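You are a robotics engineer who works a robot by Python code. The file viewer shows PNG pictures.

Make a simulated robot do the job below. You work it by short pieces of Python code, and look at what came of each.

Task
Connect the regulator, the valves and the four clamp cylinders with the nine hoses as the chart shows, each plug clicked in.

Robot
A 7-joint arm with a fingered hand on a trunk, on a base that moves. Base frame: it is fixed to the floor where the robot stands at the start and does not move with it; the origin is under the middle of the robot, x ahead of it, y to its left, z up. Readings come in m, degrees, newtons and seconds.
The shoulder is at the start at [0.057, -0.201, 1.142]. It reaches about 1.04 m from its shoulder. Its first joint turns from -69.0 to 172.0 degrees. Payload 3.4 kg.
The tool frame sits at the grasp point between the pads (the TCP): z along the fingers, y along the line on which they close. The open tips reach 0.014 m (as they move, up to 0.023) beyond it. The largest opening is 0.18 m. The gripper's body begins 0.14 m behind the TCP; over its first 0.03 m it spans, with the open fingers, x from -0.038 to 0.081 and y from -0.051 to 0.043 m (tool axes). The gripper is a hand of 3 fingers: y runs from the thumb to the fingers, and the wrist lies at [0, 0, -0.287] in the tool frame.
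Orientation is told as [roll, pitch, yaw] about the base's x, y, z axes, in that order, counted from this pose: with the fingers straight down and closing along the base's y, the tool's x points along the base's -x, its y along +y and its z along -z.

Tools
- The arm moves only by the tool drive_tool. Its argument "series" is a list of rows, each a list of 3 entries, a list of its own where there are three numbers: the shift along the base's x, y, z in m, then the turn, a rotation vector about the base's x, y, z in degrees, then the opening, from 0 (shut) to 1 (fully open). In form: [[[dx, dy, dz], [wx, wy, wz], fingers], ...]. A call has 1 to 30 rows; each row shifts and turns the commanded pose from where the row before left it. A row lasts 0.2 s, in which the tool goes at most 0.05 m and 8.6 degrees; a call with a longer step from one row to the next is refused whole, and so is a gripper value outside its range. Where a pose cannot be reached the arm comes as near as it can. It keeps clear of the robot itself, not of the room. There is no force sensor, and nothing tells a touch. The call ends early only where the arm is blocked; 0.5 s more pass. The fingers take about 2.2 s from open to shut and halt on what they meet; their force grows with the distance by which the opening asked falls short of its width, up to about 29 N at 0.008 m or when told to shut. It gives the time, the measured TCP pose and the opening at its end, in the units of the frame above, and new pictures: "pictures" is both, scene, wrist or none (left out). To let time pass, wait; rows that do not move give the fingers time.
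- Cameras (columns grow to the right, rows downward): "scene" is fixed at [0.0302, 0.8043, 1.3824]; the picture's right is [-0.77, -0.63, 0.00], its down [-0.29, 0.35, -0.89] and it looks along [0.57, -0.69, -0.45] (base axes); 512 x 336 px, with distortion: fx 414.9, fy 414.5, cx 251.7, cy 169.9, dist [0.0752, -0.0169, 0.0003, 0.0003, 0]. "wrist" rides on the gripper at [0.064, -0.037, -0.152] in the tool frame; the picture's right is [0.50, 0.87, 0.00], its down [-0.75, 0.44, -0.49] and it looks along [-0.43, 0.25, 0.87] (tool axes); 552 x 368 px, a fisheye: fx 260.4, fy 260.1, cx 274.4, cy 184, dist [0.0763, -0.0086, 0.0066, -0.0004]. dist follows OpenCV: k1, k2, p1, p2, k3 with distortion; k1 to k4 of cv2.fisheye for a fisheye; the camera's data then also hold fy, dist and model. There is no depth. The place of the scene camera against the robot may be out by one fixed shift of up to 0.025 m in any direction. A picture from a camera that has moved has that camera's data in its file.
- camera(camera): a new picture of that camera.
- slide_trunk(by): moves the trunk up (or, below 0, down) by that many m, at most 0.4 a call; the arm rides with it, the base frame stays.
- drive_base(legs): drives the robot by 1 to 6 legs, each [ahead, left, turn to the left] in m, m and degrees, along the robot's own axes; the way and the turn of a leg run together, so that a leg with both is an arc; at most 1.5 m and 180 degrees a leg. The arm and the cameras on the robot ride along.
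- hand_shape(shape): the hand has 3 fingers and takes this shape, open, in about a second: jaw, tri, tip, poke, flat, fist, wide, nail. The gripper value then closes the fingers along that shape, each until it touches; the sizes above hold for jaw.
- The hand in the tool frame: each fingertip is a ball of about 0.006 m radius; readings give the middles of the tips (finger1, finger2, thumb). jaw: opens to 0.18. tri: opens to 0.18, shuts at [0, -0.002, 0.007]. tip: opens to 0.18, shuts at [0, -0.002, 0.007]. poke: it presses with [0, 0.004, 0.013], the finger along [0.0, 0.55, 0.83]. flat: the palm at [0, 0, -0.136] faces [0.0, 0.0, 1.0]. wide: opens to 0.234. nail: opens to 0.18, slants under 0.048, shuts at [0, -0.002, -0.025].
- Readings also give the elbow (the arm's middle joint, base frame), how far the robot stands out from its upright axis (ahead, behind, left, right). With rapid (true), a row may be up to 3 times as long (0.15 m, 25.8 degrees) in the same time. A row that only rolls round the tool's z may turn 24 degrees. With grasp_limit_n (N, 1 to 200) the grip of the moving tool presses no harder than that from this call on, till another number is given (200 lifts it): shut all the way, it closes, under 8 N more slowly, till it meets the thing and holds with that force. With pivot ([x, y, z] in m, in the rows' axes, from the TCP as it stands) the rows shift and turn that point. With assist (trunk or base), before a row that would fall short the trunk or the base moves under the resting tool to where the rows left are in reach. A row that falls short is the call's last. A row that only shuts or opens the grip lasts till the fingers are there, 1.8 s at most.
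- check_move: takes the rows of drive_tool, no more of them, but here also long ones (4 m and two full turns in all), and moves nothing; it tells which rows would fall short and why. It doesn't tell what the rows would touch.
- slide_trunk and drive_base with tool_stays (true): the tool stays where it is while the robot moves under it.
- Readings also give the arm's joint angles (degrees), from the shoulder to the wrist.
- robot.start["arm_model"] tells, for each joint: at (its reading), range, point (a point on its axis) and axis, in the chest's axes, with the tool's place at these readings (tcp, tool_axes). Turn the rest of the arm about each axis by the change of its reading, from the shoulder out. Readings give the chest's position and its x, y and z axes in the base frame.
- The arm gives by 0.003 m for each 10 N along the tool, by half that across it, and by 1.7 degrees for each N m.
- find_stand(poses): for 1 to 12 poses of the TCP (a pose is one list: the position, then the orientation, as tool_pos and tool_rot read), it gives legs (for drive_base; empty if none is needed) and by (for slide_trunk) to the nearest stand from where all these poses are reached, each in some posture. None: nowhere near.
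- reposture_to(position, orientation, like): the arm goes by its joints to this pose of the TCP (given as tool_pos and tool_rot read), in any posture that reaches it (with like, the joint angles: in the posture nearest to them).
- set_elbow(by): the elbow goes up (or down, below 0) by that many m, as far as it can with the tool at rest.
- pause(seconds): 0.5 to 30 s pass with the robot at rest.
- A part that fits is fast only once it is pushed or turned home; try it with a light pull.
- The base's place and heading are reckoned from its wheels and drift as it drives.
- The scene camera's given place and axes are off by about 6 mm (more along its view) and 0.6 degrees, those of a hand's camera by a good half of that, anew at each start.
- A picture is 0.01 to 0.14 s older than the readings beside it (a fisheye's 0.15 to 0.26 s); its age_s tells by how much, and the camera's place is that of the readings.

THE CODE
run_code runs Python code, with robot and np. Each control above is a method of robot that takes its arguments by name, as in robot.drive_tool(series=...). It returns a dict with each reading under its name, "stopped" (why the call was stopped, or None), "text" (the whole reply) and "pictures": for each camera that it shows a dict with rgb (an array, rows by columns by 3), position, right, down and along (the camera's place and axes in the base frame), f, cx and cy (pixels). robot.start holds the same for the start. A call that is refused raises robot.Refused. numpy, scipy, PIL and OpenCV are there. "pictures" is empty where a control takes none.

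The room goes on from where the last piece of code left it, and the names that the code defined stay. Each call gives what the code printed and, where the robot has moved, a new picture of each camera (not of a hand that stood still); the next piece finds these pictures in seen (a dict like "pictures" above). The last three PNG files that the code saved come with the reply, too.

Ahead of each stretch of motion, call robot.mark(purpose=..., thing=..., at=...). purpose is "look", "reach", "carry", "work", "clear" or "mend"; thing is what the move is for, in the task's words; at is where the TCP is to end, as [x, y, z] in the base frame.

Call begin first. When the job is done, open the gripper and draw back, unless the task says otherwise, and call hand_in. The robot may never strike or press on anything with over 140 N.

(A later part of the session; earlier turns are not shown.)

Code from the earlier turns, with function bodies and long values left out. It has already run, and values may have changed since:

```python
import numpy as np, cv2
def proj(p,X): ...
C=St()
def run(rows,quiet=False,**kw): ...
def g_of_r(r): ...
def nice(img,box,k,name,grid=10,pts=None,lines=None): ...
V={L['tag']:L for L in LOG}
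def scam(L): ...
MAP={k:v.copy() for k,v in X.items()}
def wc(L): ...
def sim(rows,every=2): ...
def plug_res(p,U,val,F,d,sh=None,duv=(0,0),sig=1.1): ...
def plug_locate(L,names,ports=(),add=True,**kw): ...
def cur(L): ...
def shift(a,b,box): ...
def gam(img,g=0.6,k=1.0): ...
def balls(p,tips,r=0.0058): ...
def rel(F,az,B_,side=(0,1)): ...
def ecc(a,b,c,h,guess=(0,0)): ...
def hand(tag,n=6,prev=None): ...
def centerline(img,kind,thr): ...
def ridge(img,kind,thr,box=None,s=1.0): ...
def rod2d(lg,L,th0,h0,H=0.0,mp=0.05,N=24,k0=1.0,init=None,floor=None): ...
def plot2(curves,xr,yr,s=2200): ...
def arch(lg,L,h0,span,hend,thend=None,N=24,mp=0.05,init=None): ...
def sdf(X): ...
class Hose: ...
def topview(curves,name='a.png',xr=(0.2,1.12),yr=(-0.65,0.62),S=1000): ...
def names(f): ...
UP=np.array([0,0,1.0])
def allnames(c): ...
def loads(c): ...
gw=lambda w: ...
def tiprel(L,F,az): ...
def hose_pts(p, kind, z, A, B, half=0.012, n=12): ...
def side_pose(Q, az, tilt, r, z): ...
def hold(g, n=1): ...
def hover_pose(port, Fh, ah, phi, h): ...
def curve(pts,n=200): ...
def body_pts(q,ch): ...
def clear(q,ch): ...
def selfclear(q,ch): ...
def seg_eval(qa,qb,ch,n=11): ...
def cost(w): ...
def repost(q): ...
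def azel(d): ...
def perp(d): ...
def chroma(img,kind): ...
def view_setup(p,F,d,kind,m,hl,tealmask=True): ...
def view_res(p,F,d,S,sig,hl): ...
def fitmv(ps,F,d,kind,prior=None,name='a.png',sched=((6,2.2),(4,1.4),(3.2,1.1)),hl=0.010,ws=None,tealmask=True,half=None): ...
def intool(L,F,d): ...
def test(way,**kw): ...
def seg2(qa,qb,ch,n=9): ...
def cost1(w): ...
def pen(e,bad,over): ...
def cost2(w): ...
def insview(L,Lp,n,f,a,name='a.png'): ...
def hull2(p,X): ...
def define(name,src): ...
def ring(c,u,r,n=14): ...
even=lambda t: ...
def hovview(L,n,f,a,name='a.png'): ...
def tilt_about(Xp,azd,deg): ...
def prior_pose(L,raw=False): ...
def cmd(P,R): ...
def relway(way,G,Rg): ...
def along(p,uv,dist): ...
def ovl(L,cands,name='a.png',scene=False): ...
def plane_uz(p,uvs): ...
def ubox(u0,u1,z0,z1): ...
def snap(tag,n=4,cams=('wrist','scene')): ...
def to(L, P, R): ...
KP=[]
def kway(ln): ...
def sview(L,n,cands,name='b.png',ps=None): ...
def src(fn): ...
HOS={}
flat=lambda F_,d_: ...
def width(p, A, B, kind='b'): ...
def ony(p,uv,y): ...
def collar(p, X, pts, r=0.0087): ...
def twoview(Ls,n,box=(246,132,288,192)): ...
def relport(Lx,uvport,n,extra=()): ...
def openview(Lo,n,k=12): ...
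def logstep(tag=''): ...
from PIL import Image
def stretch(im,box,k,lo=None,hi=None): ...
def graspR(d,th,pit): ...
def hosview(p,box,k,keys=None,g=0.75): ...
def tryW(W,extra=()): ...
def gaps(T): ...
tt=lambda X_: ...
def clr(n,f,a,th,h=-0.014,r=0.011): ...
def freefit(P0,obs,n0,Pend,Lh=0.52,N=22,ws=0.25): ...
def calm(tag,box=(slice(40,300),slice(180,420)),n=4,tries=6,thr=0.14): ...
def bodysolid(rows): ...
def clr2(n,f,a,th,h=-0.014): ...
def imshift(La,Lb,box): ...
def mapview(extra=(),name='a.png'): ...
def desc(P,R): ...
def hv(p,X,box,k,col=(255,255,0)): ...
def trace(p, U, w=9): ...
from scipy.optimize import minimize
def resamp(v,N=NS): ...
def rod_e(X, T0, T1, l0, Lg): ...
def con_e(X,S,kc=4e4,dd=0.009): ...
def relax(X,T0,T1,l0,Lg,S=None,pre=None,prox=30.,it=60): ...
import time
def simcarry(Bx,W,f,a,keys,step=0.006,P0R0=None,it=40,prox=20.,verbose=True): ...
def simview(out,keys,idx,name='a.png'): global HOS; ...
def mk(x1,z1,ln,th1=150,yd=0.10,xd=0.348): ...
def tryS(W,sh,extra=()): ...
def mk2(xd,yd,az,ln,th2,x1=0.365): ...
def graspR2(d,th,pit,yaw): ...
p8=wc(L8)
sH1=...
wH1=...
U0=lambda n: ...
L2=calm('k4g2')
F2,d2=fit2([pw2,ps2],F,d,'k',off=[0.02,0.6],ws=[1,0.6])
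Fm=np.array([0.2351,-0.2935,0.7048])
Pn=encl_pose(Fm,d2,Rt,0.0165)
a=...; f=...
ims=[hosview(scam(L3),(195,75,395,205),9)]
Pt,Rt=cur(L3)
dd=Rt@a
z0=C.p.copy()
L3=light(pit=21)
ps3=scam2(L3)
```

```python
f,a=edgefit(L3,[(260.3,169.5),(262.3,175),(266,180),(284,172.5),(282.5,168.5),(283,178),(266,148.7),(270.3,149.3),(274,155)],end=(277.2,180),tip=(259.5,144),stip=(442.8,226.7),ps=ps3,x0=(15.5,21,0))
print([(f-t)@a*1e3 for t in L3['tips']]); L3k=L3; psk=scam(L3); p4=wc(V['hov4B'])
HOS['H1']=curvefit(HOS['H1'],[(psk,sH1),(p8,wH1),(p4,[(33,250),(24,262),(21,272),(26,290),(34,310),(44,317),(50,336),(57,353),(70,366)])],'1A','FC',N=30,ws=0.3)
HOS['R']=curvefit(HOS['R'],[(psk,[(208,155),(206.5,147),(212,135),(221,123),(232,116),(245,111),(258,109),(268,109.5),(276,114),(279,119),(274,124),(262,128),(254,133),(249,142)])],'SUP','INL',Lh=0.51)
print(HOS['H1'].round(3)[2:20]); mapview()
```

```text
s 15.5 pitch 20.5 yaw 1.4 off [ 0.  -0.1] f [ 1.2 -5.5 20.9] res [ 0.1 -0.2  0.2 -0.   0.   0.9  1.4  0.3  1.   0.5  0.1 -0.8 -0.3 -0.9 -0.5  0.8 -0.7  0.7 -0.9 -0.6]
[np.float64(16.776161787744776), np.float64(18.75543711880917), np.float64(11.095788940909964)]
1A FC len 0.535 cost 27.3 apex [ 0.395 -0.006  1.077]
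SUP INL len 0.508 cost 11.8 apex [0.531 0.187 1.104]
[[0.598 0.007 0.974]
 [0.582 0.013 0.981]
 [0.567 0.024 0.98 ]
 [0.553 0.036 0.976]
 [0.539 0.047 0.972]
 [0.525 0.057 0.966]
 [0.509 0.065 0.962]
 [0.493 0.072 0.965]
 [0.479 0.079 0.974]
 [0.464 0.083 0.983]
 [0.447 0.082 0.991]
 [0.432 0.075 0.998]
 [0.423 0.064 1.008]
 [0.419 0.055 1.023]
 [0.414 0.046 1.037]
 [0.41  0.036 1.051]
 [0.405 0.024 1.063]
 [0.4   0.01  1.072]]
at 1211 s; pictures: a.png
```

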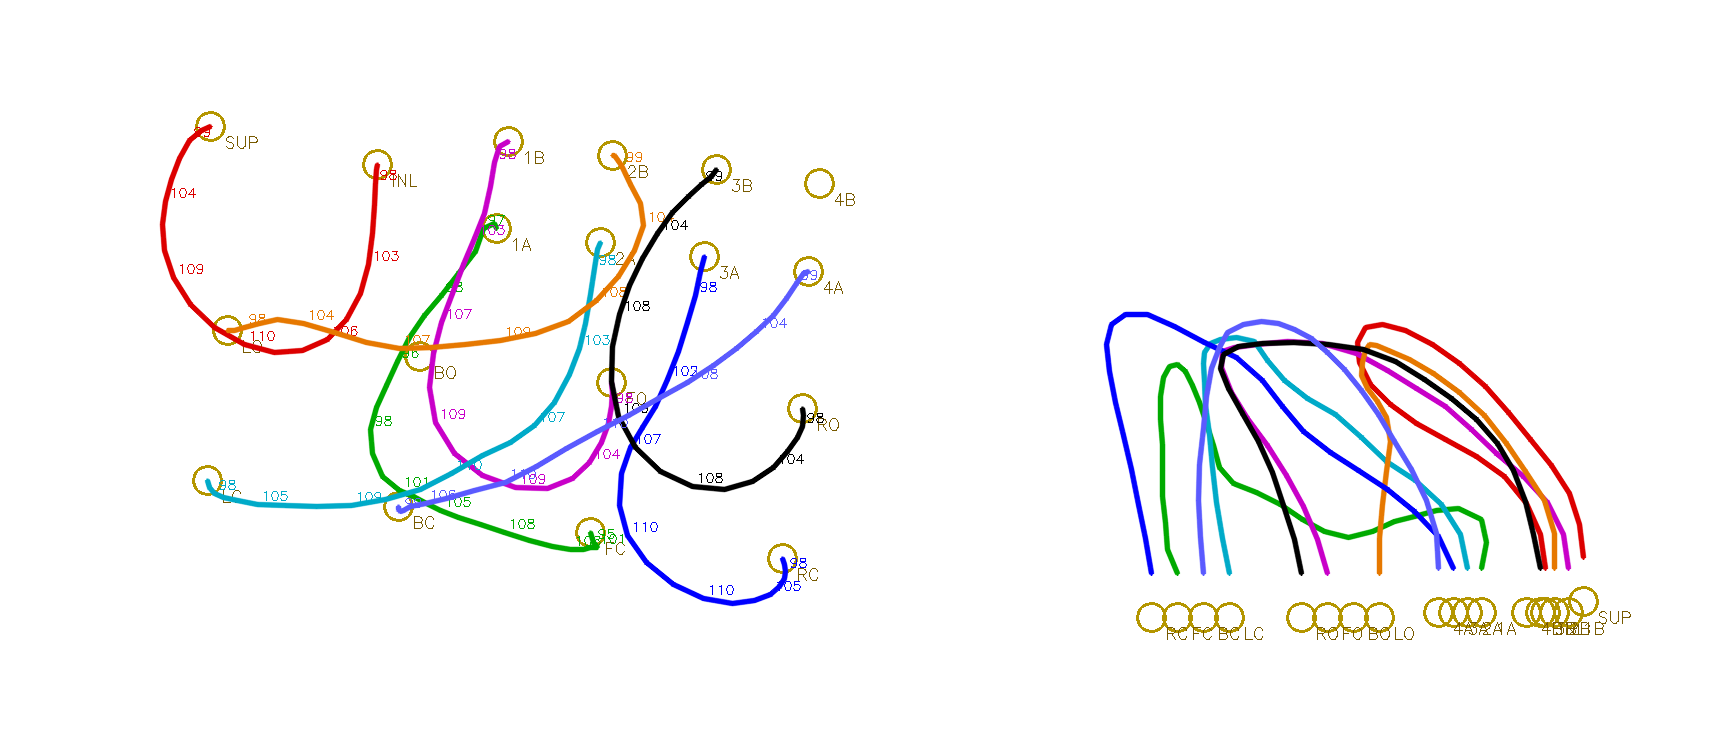

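```python
Pt,Rt=cur(L3); Fp,dp=Pt+Rt@f,Rt@a; XH=allh(())
def mkBO(th=92,lb=10):
    return [((0.226,-0.293,0.83),thR(168,-35,8)),((0.255,-0.295,0.945),thR(163)),((0.325,-0.27,1.09),thR(155,165,lb-2)),((0.372,-0.16,1.16),thR(142,150,lb)),((0.425,-0.02,1.16),thR(122,125,lb)),((0.462,0.095,1.128),thR(104,110,lb)),((0.468,0.122,1.05),thR(th+3,110,3)),((0.478,0.118,0.975),thR(th,th+180,9)),hov('BO',f,a,th,h=0.02)]
for th_,lb in ((92,10),(92,5),(100,10),(85,10),(110,10)):
    Wt=mkBO(th_,lb); print(th_,lb,tryW(Wt,[hov('BO',f,a,th_,h=-0.024)])[:170])
th=92; W=mkBO(th); way=[cmd(np.array(P,float),R)+(g_of_r(0.011),) for P,R in W]; rows=prep(way,box=3,v=0.044); print(bodysolid(rows)); sim(rows,3)
P_,R_,G_=poses_of(rows); tipc=[]
for P,R in zip(P_,R_):
    P,R=uncmd(P,R); Q=np.array([P+R@(f+a*t) for t in (-0.02,-0.01,0,0.014)]); tipc.append(round(1e3*np.linalg.norm(Q[:,None]-XH[None],axis=2).min()-10))
print(tipc)
```

```text
92 10 every row is in reach fingertips at the last pose, as now bent (base frame): [[0.519, 0.037, 0.911], [0.498, 0.038, 0.913], [0.507, 0.055, 0.905]]
92 5 every row is in reach fingertips at the last pose, as now bent (base frame): [[0.519, 0.037, 0.911], [0.498, 0.038, 0.913], [0.507, 0.055, 0.905]]
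100 10 every row is in reach fingertips at the last pose, as now bent (base frame): [[0.519, 0.039, 0.911], [0.498, 0.037, 0.913], [0.505, 0.055, 0.905]]
85 10 every row is in reach fingertips at the last pose, as now bent (base frame): [[0.518, 0.036, 0.911], [0.497, 0.04, 0.913], [0.508, 0.055, 0.905]]
110 10 every row is in reach fingertips at the last pose, as now bent (base frame): [[0.52, 0.041, 0.911], [0.5, 0.035, 0.913], [0.503, 0.054, 0.905]]
27 every row is in reach
fingertips at the last pose, as now bent (base frame): [[0.519, 0.037, 0.955], [0.498, 0.038, 0.957], [0.507, 0.055, 0.949]]
hose  [143 141 137 131 118 105  87  71  63  63  61  55  47  39  34  36  43  36  36  30  25  16   7  -2  -4  -6  -8  -8]
solid [ 12  11  14  20  25  39  66 101 124 143 165 186 207 226 239 243 243 240 234 223 203 174 136  99  70  51  46  45]
body  [106 106 108 114 115 108  99  88  87  99 118 137 144 151 155 157 159 154 150 148 132 109  74  34   4 -13 -15 -15]
[ 22  27  45  76 112 148 171 196 223 252 281 306 327 346 358 364 363 359 354 342 323 294 256 217 187 170 164 162]
0 [ 0.243 -0.297  0.737] [ 29.  81. -97. 111.  23. -40.  79.] 0.0 0.0 elb [ 0.03 -0.39  1.31] wr [ 0.21 -0.26  1.02]
3 [ 0.232 -0.299  0.835] [ 33.  94. -93. 126.  37. -43.  71.] 0.0 0.0 elb [-0.01 -0.4   1.39] wr [ 0.2  -0.28  1.12]
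6 [ 0.263 -0.297  0.958] [ 43. 101. -76. 132.  73. -61.  54.] 0.0 0.0 elb [-0.04 -0.4   1.43] wr [ 0.27 -0.3   1.24]
9 [ 0.316 -0.273  1.07 ] [ 54.  93. -61. 127.  92. -88.  59.] 0.0 0.0 elb [ 0.  -0.4  1.4] wr [ 0.35 -0.28  1.35]
12 [ 0.362 -0.187  1.142] [  64.   78.  -54.  125.  101. -104.   83.] 0.0 0.0 elb [ 0.09 -0.39  1.36] wr [ 0.4  -0.21  1.43]
15 [ 0.407 -0.072  1.159] [  69.   63.  -56.  124.  101. -106.  113.] 0.0 0.0 elb [ 0.18 -0.35  1.34] wr [ 0.44 -0.11  1.44]
18 [0.447 0.048 1.138] [  71.   47.  -61.  121.   93. -102.  141.] 0.0 0.0 elb [ 0.26 -0.28  1.31] wr [0.47 0.   1.42]
21 [0.468 0.111 1.048] [  67.   35.  -72.  117.   76. -101.  161.] 0.0 0.0 elb [ 0.3  -0.21  1.27] wr [0.47 0.1  1.33]
24 [0.498 0.072 0.967] [  66.   27.  -84.  104.   64. -105.  163.] 0.0 0.0 elb [ 0.32 -0.17  1.25] wr [0.5  0.15 1.24]
26 [0.511 0.047 0.963] [  67.   27.  -86.  100.   63. -107.  160.] 0.0 0.0 elb [ 0.32 -0.16  1.26] wr [0.51 0.15 1.23]
[255, 250, 237, 216, 193, 172, 153, 135, 114, 97, 80, 57, 32, 15, 9, 11, 34, 21, 14, 19, 32, 42, 45, 30, 12, -4, -3, 2]
at 1211 s; pictures: scene, wrist
```

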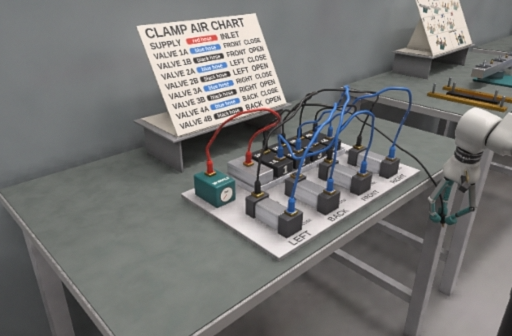

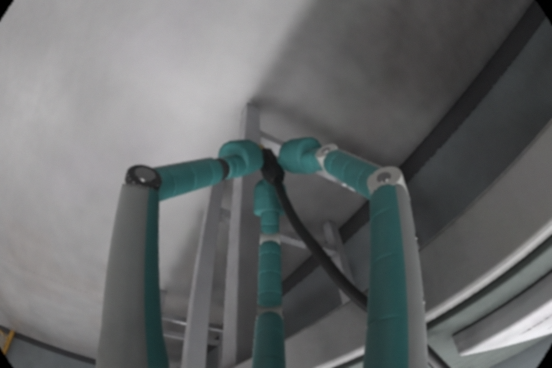

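```python
def relax(X,T0,T1,l0,Lg,S=None,pre=None,prox=30.,it=60):
    X0=X.copy()
    def fun(x):
        Y=X0.copy(); Y[:,1:-1]=x.reshape(len(X),-1,3)*1e-3; E,G=rod_e(Y,T0,T1,l0,Lg); e,g=con_e(Y,S); E+=e; G=G+g
        if pre is not None:
            E-=(pre*(Y-X0)).sum(); G=G-pre
            if KP.get('X') is None: KP['X']=X0[:-1].copy()
            D=Y[:-1]-KP['X']; E+=0.5*KP['k']*(D*D).sum(); G[:-1]+=KP['k']*D
        E+=0.5*prox*((Y-X0)**2).sum(); G=G+prox*(Y-X0); fun.G=G; return E,G[:,1:-1].ravel()*1e-3
    r=minimize(fun,X[:,1:-1].ravel()*1e3,jac=True,method='L-BFGS-B',options=dict(maxiter=it,gtol=1e-7,ftol=1e-14)); fun(r.x); Y=X0.copy(); Y[:,1:-1]=r.x.reshape(len(X),-1,3)*1e-3; return Y,fun.G
KP=dict(k=150.,X=None)
B0=np.array([U0('4B'),(0.62,-0.219,0.98),(0.56,-0.23,0.995),(0.48,-0.245,0.96),(0.397,-0.26,0.9195),(0.34,-0.278,0.883),(0.2988,-0.2757,0.851),(0.2763,-0.2824,0.818),(0.2575,-0.2877,0.784),Fp-dp*0.029])
W=mkBO(92)[:7]+[((0.478,0.12,0.958),insR(a,92)),hov('BO',f,a,92,h=0.009),hov('BO',f,a,92,h=-0.014)]
keys=['R','H1','K1','H2','K2','K3','H4']; t0=time.time()
out=simcarry(B0,W,f,a,keys,P0R0=(Pt,Rt),step=0.006,it=30); print(time.time()-t0); simview(out,keys+['K4'],[3,5,6,7,8,9])
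```

```text
0 [ 0.226 -0.293  0.83 ] dist 0.418 force(m of hose) 0.31 max 0.35 curv 10 max 10
1 [ 0.255 -0.295  0.945] dist 0.376 force(m of hose) 0.34 max 0.39 curv 7 max 10
2 [ 0.325 -0.27   1.09 ] dist 0.340 force(m of hose) 0.23 max 0.33 curv 7 max 7
3 [ 0.372 -0.16   1.16 ] dist 0.341 force(m of hose) 0.21 max 0.25 curv 16 max 16
4 [ 0.425 -0.02   1.16 ] dist 0.356 force(m of hose) 0.26 max 0.28 curv 18 max 18
5 [0.462 0.095 1.128] dist 0.397 force(m of hose) 0.27 max 0.29 curv 17 max 18
6 [0.468 0.122 1.05 ] dist 0.387 force(m of hose) 0.25 max 0.28 curv 13 max 16
7 [0.478 0.12  0.958] dist 0.367 force(m of hose) 0.13 max 0.28 curv 9 max 12
8 [0.512 0.053 0.953] dist 0.292 force(m of hose) 0.31 max 0.31 curv 5 max 7
9 [0.512 0.053 0.93 ] dist 0.291 force(m of hose) 0.33 max 0.33 curv 3 max 5
87.56523633003235
at 1211 s; pictures: a.png
```

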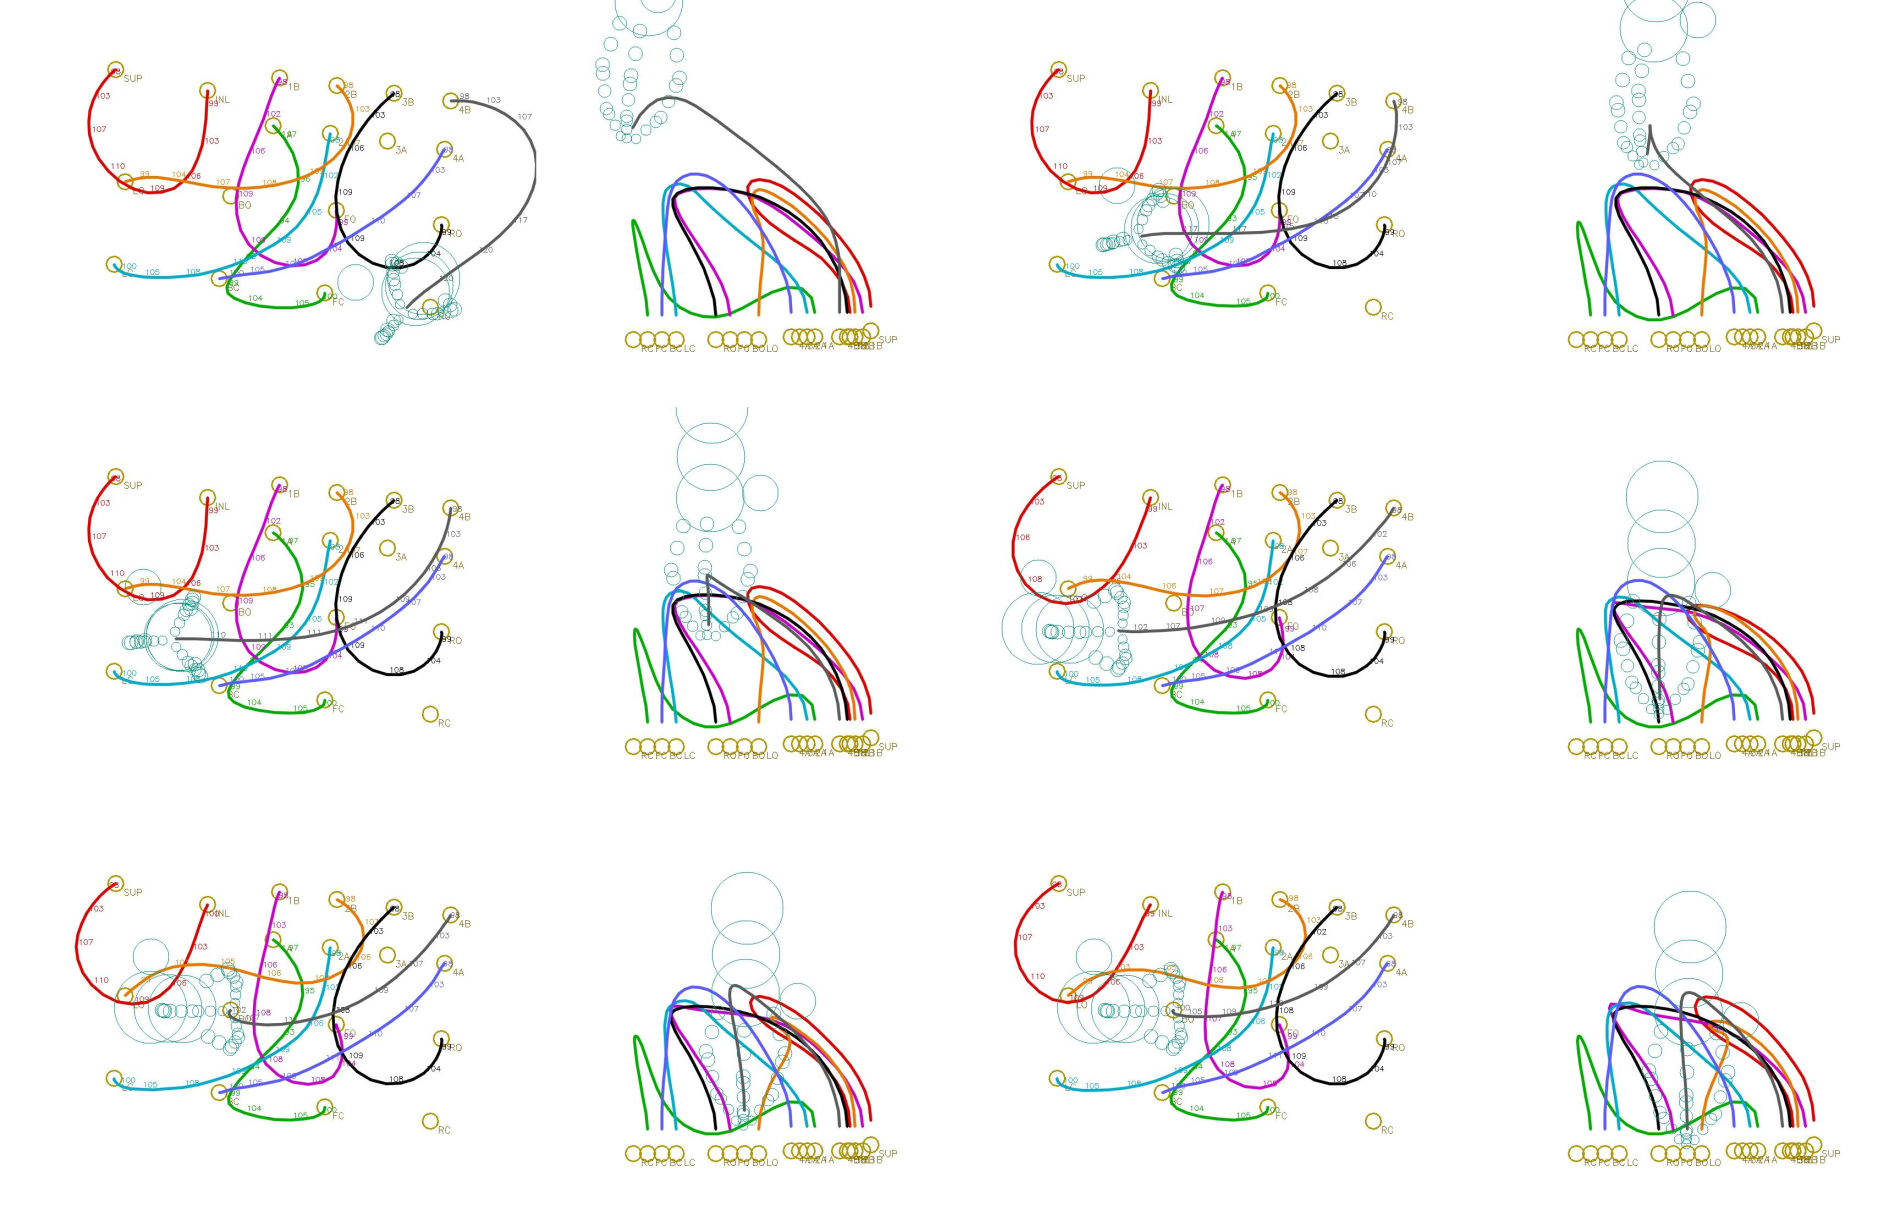

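```python
W=mkBO(92)[:7]+[((0.478,0.118,0.963),thR(92,272,9))]
W[3]=((0.372,-0.16,1.166),W[3][1]); W[4]=((0.425,-0.02,1.165),W[4][1])
way=[cmd(np.array(P,float),R)+(0,) for P,R in W]; rows=plan2(way,box=3,v=0.044); t_=robot.check_move(series=rows)['text']; print(len(rows),t_[:30])
assert t_.startswith('every row')
what='black hose plug to BACK OPEN'
robot.mark(purpose='carry',thing=what,at=way[-1][0].round(3).tolist())
run(hold(0,2),grasp_limit_n=13); print(spiral())
ok_=carry([W],what,box=3,v=0.044)
run(hold(0,1),grasp_limit_n=5); print(spiral())
L4=still('hovBO'); aloc(L4)
ovl2(L4,[(f,a)],k=12,g=0.45,gain=1.5)
Image.fromarray(np.hstack([hosview(wc(L4),(130,40,460,368),3)[:900],hosview(scam(L4),(230,80,360,210),7)[:900]])).save('b.png')
```

```text
26 every row is in reach
fingerti
t 1211.7 stopped None pos [0.2403, -0.2993, 0.7286] rot [7.9, -6.6, -98.6] w 0.0136 | err mm [-4.4 -2.4 -1.4] deg [-0.05  0.13 -0.02]
   q [28.2, 80.3, -97.6, 110.4, 21.5, -40.0, 80.1] elbow [0.0318, -0.3836, 1.309] tip r [11.8 10.4 11.5] z [6.6 5.9 5.7]
tips r [11.8 10.4 11.5] az off [ 2.  4. -2.]
t 1217.5 stopped None pos [0.4735, 0.1105, 0.9594] rot [9.3, -0.2, -178.1] w 0.0137 | err mm [-3.4 -2.2 -2.4] deg [-0.31  0.19 -0.19]
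   q [64.3, 29.2, -83.7, 110.2, 64.6, -100.8, 167.1] elbow [0.3075, -0.1731, 1.2458] tip r [12.4 10.4  9.3] z [6.1 5.9 5. ]
26 tips r [12.4 10.4  9.3] az off [5. 4. 0.]
t 1218.2 stopped None pos [0.4737, 0.111, 0.9604] rot [9.2, 0.1, -177.9] w 0.0129 | err mm [-3.2 -1.7 -1.4] deg [-0.2  -0.11  0.01]
   q [64.4, 29.3, -83.6, 110.3, 64.6, -100.8, 167.0] elbow [0.3075, -0.1731, 1.2458] tip r [12.  10.8 10.8] z [6.7 7.  5.4]
tips r [12.  10.8 10.8] az off [-3. -0. -2.]
located [0.4756 0.1162 0.9614] vs prior [-0.  -0.9  0.6] {'BO': 0.1}
at 1218 s; pictures: scene, wrist, a.png, b.png
```

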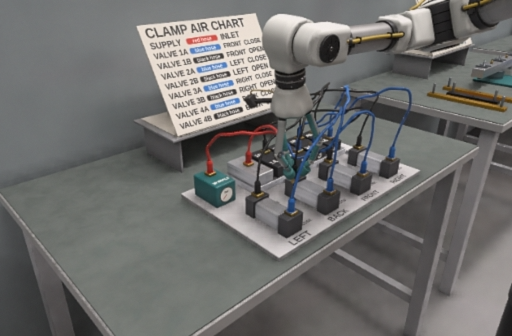

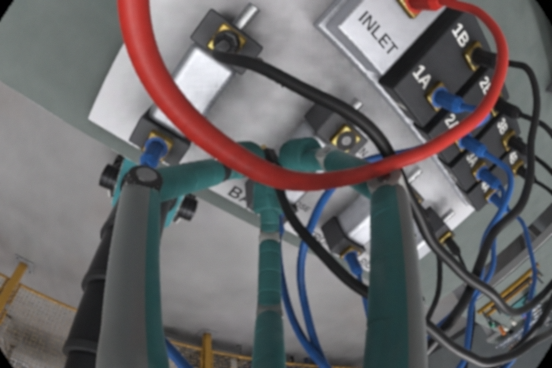

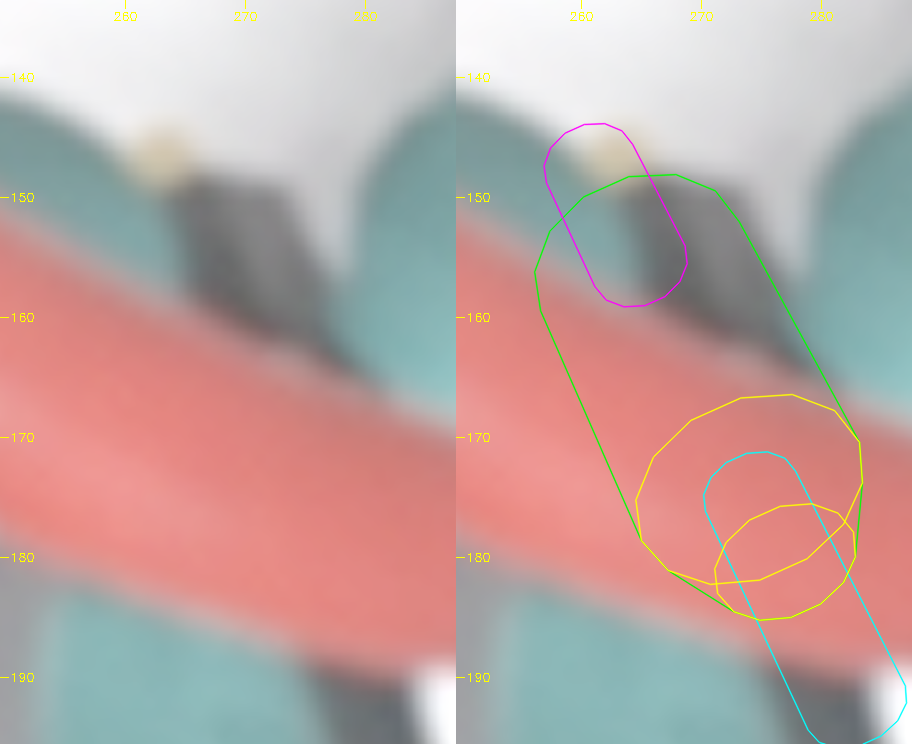

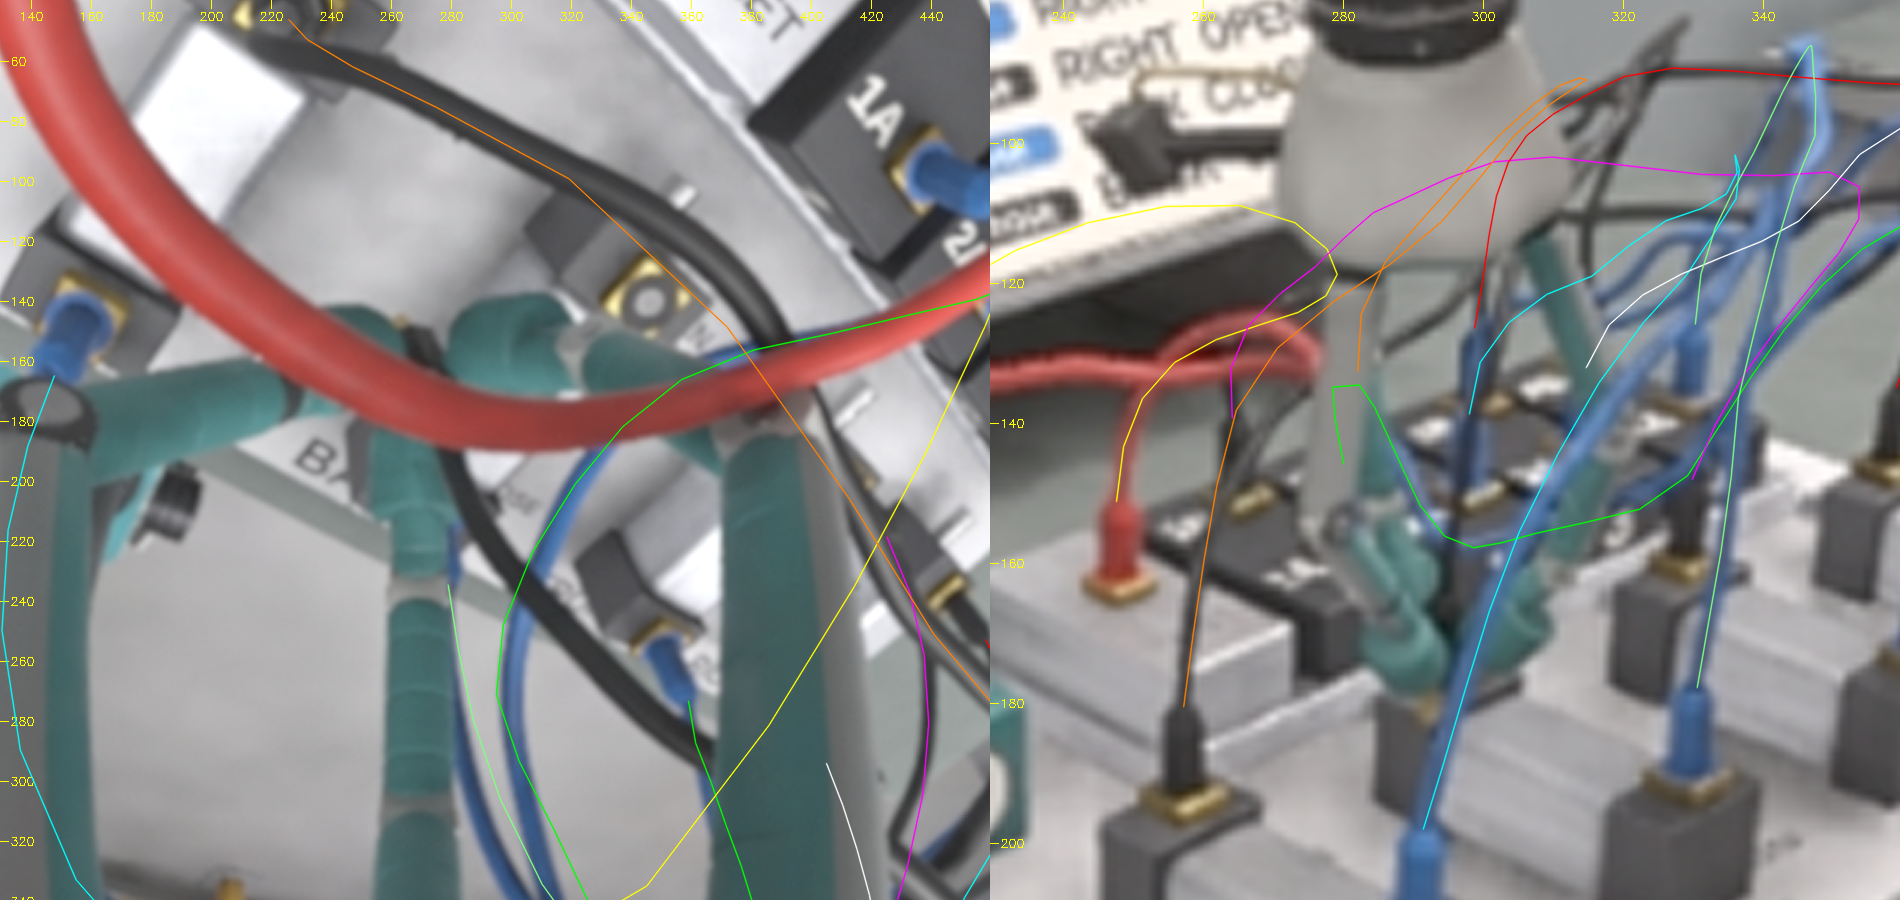

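```python
pw=wc(L4); ps=scam(L4)
Image.fromarray(nice(gam(pw['rgb'],0.7,1.15),(100,0,552,368),4,None,20)).save('a.png')
Image.fromarray(nice(gam(ps['rgb'],0.7,1.15),(195,75,365,200),10,None,10)).save('b.png')
```

```text
at 1218 s; pictures: a.png, b.png
```

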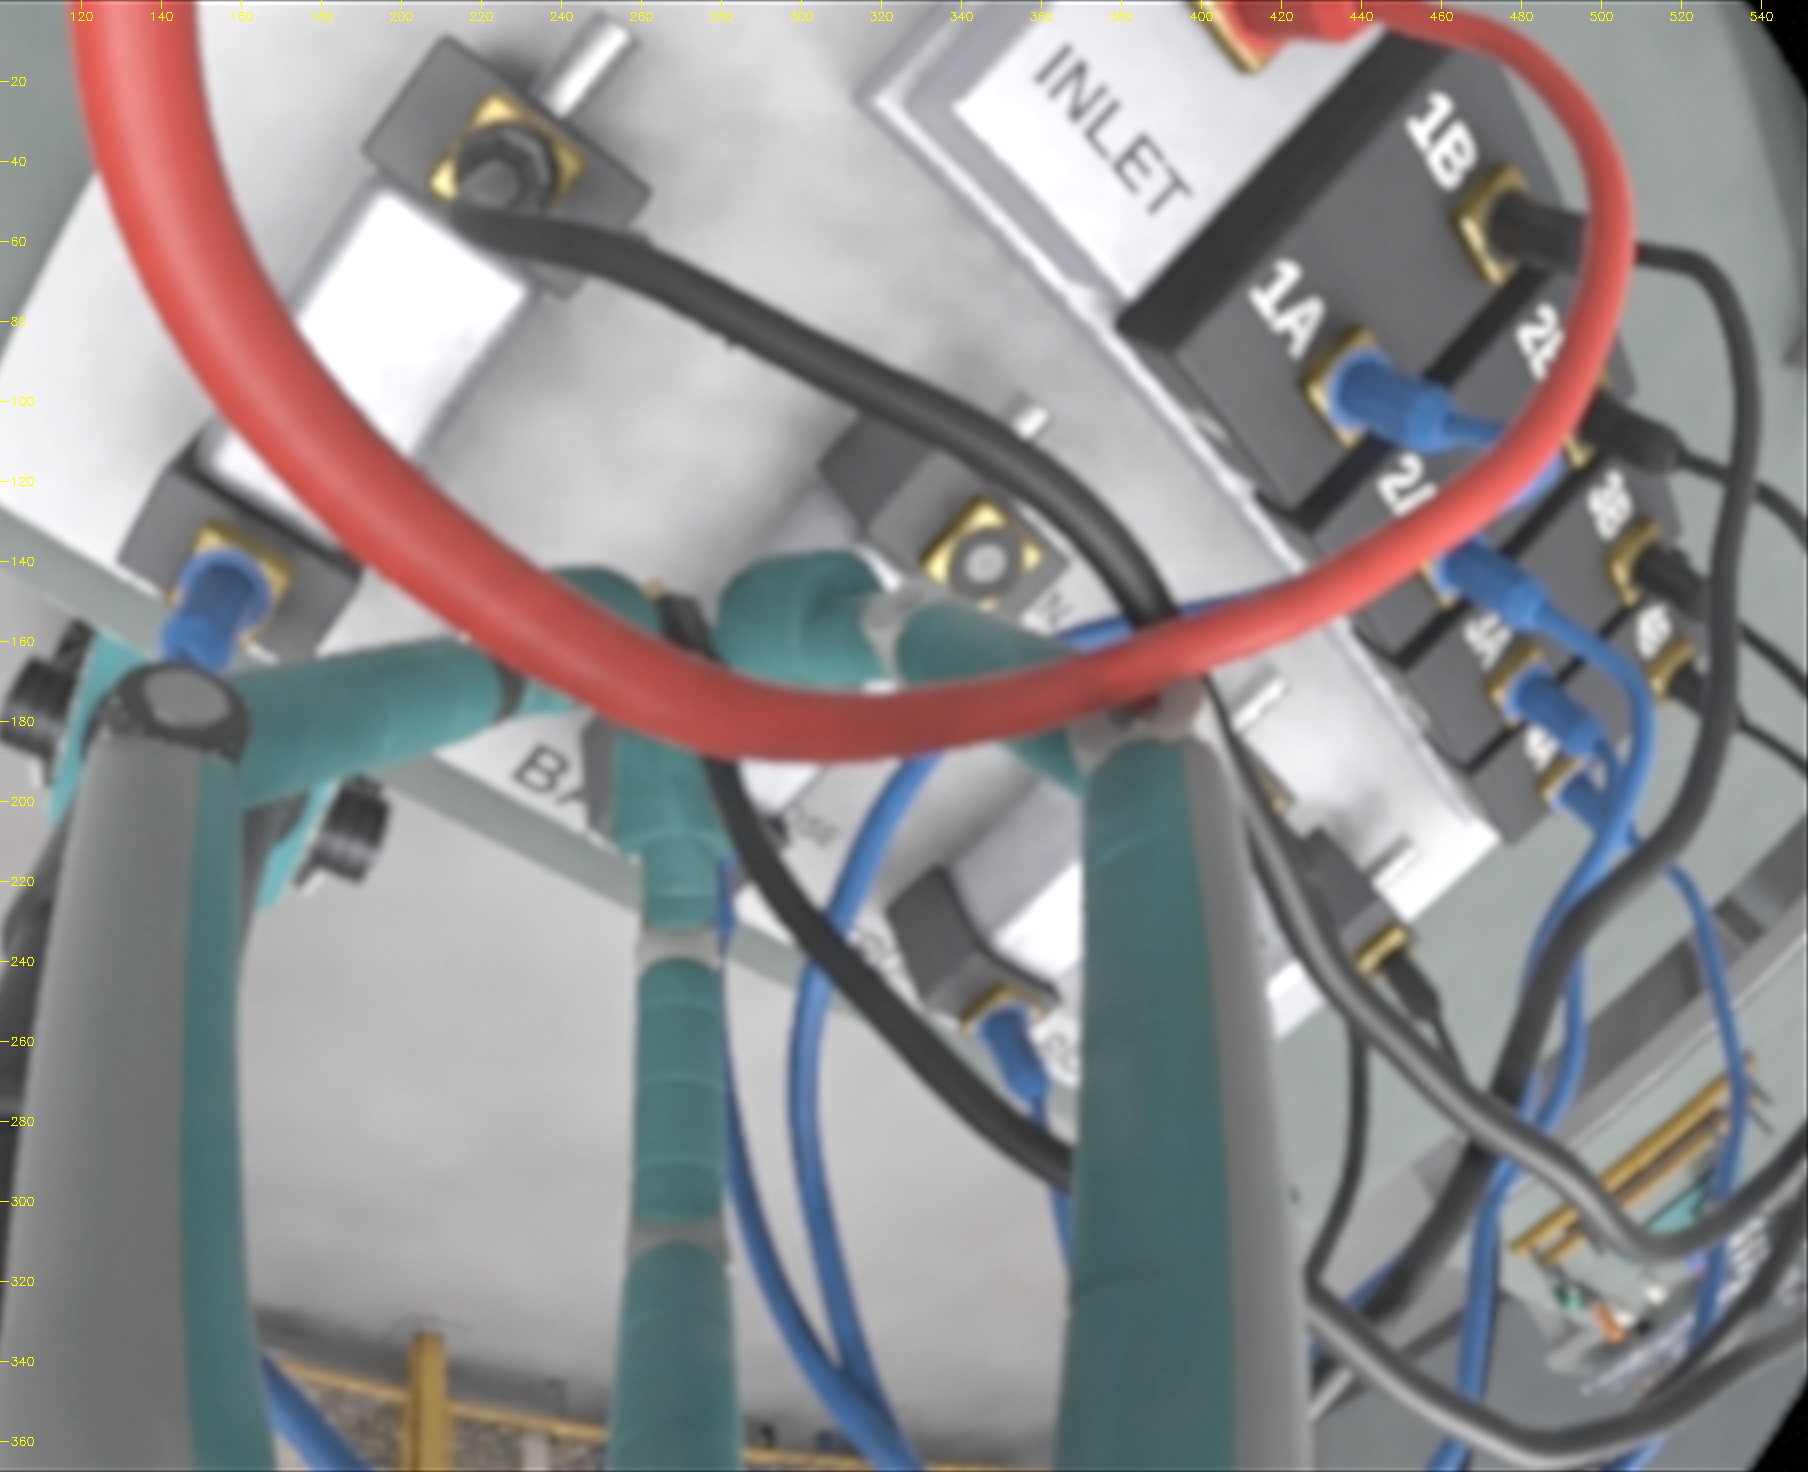

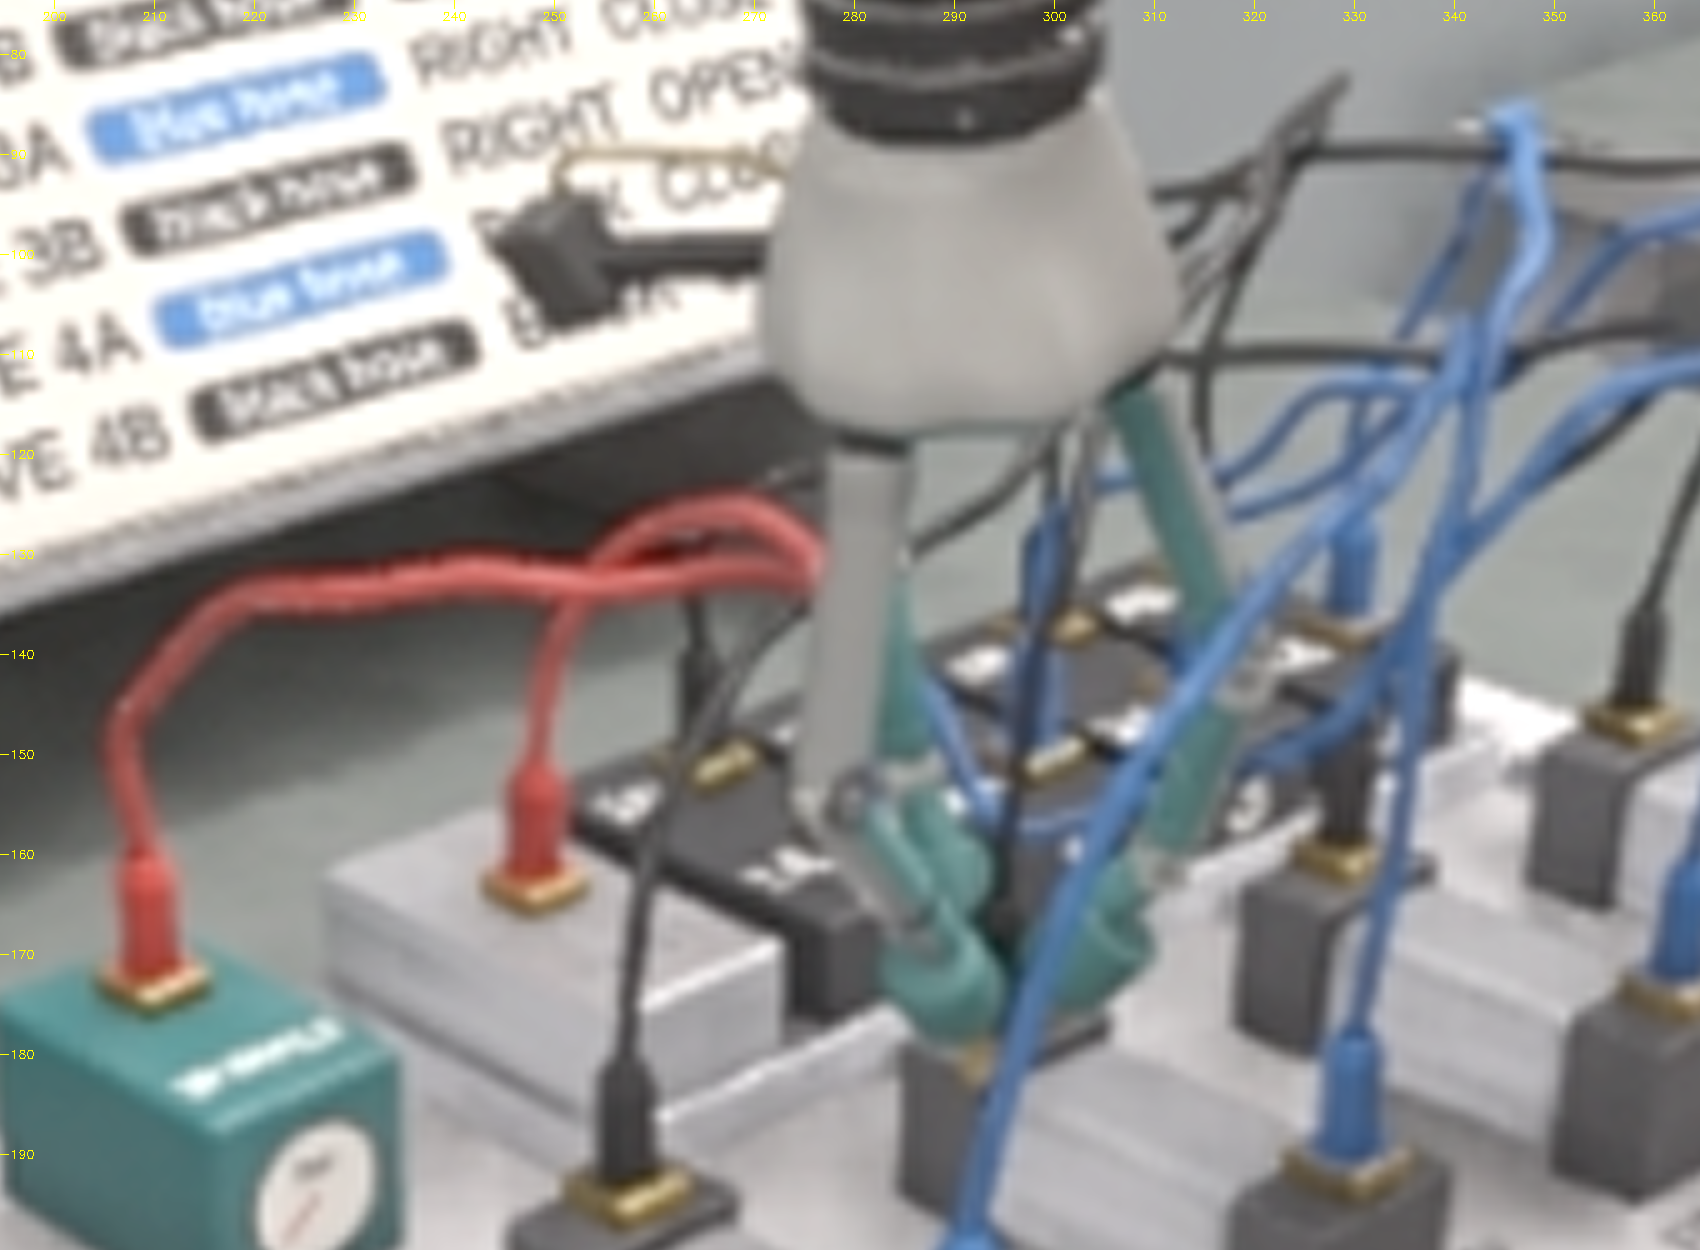

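```python
wR=[(133,5),(136,35),(149,68),(169,100),(195,128),(225,152),(255,170),(285,180),(315,181),(350,176),(385,165),(420,152),(450,136),(478,115),(495,88),(502,58),(494,30),(474,10),(450,3)]
sR=[(208,156),(206.5,148),(212,139),(220,133.5),(235,133),(243,132),(255,133),(268,131.5),(276,131),(272,126.5),(265,125.5),(256,129),(250,138),(248,148)]
HOS['R']=curvefit(HOS['R'],[(pw,wR),(ps,sR)],'SUP','INL',Lh=0.51,N=26)
wK2=[(213,53),(235,60),(255,66),(280,79),(310,94),(340,108),(365,125),(383,148),(402,172),(412,200),(425,228),(445,258),(475,280),(500,302),(515,312),(535,303),(550,287),(546,127),(525,116)]
sK2=[(257.5,178),(258.5,165),(262,151),(268,141),(275,135),(287,129),(295,124),(298,119)]
HOS['K2']=curvefit(HOS['K2'],[(pw,wK2),(ps,sK2)],'2B','LO',N=26)
wK1=[(512,62),(526,67),(534,85),(536,110),(531,140),(528,175),(520,203),(495,228),(483,250),(474,280),(460,308),(440,332),(438,250),(439,275),(436,300),(428,318)]
sK1=[(264,135),(310,110.5),(325,110),(345,110.5),(355,108),(362,107),(358,116),(350,122)]
HOS['K1']=curvefit(HOS['K1'],[(pw,wK1[:12]),(ps,sK1)],'1B','FO',N=26)
print(HOS['R'].round(3)[8:20]); print(HOS['K2'].round(3)[10:])
f,a=edgefit(L4,[(268,148.3),(272,149),(274.5,153),(276.5,156.5)],tip=(261.5,143.6),stip=(291.7,182.6),x0=(15.5,18,1),ssig=1.0)
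def fakecam(P,R):
    Pt,Rt=cur(L4); q=dict(pw); M=R@Rt.T; q['position']=P+M@(pw['position']-Pt)
    for k in ('right','down','along'): q[k]=M@pw[k]
    return q
ims=[]; cols={'R':(220,0,0),'H1':(0,170,0),'K1':(200,0,200),'H2':(0,170,200),'K2':(230,120,0),'K3':(0,0,0),'H4':(90,90,255)}
for th_ in (75,92,110,130):
    q=fakecam(*hov('BO',f,a,th_,h=0.008)); im=(pw['rgb']*0.25+170).astype(np.uint8).copy()
    for k in cols:
        Xk=polypts(HOS[k],10); dd_=np.linalg.norm(Xk-q['position'],axis=1); okk=((Xk-q['position'])@q['along'])/dd_>0.2
        for u,r in zip(proj(q,Xk)[okk],0.0025*260/dd_[okk]): cv2.circle(im,(int(u[0]),int(u[1])),int(r),cols[k],1)
    cv2.polylines(im,[proj(q,ring(MAP['BO'],UP,0.009,24)).astype(np.int32)],True,(0,0,0),1); ims.append(cv2.resize(im[20:330,120:440],None,fx=1.45,fy=1.45))
Image.fromarray(np.hstack(ims)).save('b.png'); A_=fing_pts(*cur(L4),0.011); mapview([A_[::2]])
```

```text
SUP INL len 0.552 cost 76.5 apex [0.524 0.174 1.071]
2B LO len 0.522 cost 17.1 apex [ 0.521 -0.027  1.082]
1B FO len 0.529 cost 18.5 apex [ 0.413 -0.028  1.076]
[[0.563 0.21  1.051]
 [0.546 0.203 1.058]
 [0.532 0.19  1.067]
 [0.524 0.174 1.071]
 [0.505 0.176 1.067]
 [0.492 0.186 1.056]
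 [0.487 0.19  1.038]
 [0.495 0.179 1.024]
 [0.504 0.162 1.025]
 [0.509 0.14  1.035]
 [0.524 0.123 1.039]
 [0.543 0.108 1.04 ]]
[[ 0.541 -0.061  1.076]
 [ 0.529 -0.045  1.079]
 [ 0.521 -0.027  1.082]
 [ 0.516 -0.008  1.08 ]
 [ 0.515  0.011  1.072]
 [ 0.515  0.028  1.062]
 [ 0.513  0.045  1.051]
 [ 0.516  0.062  1.04 ]
 [ 0.523  0.079  1.032]
 [ 0.532  0.096  1.026]
 [ 0.538  0.115  1.019]
 [ 0.538  0.133  1.013]
 [ 0.534  0.151  1.005]
 [ 0.532  0.167  0.993]
 [ 0.527  0.178  0.977]
 [ 0.525  0.183  0.958]
 [ 0.53   0.178  0.938]]
s 15.7 pitch 18.6 yaw 3.7 off [-0.2 -0.1] f [ 1.6 -4.7 21.3] res [-0.3 -0.2  0.3  0.   0.1 -0.4  0.3 -0.6 -0.  -0.1  0.2 -0.2 -0. ]
at 1218 s; pictures: b.png, a.png
```

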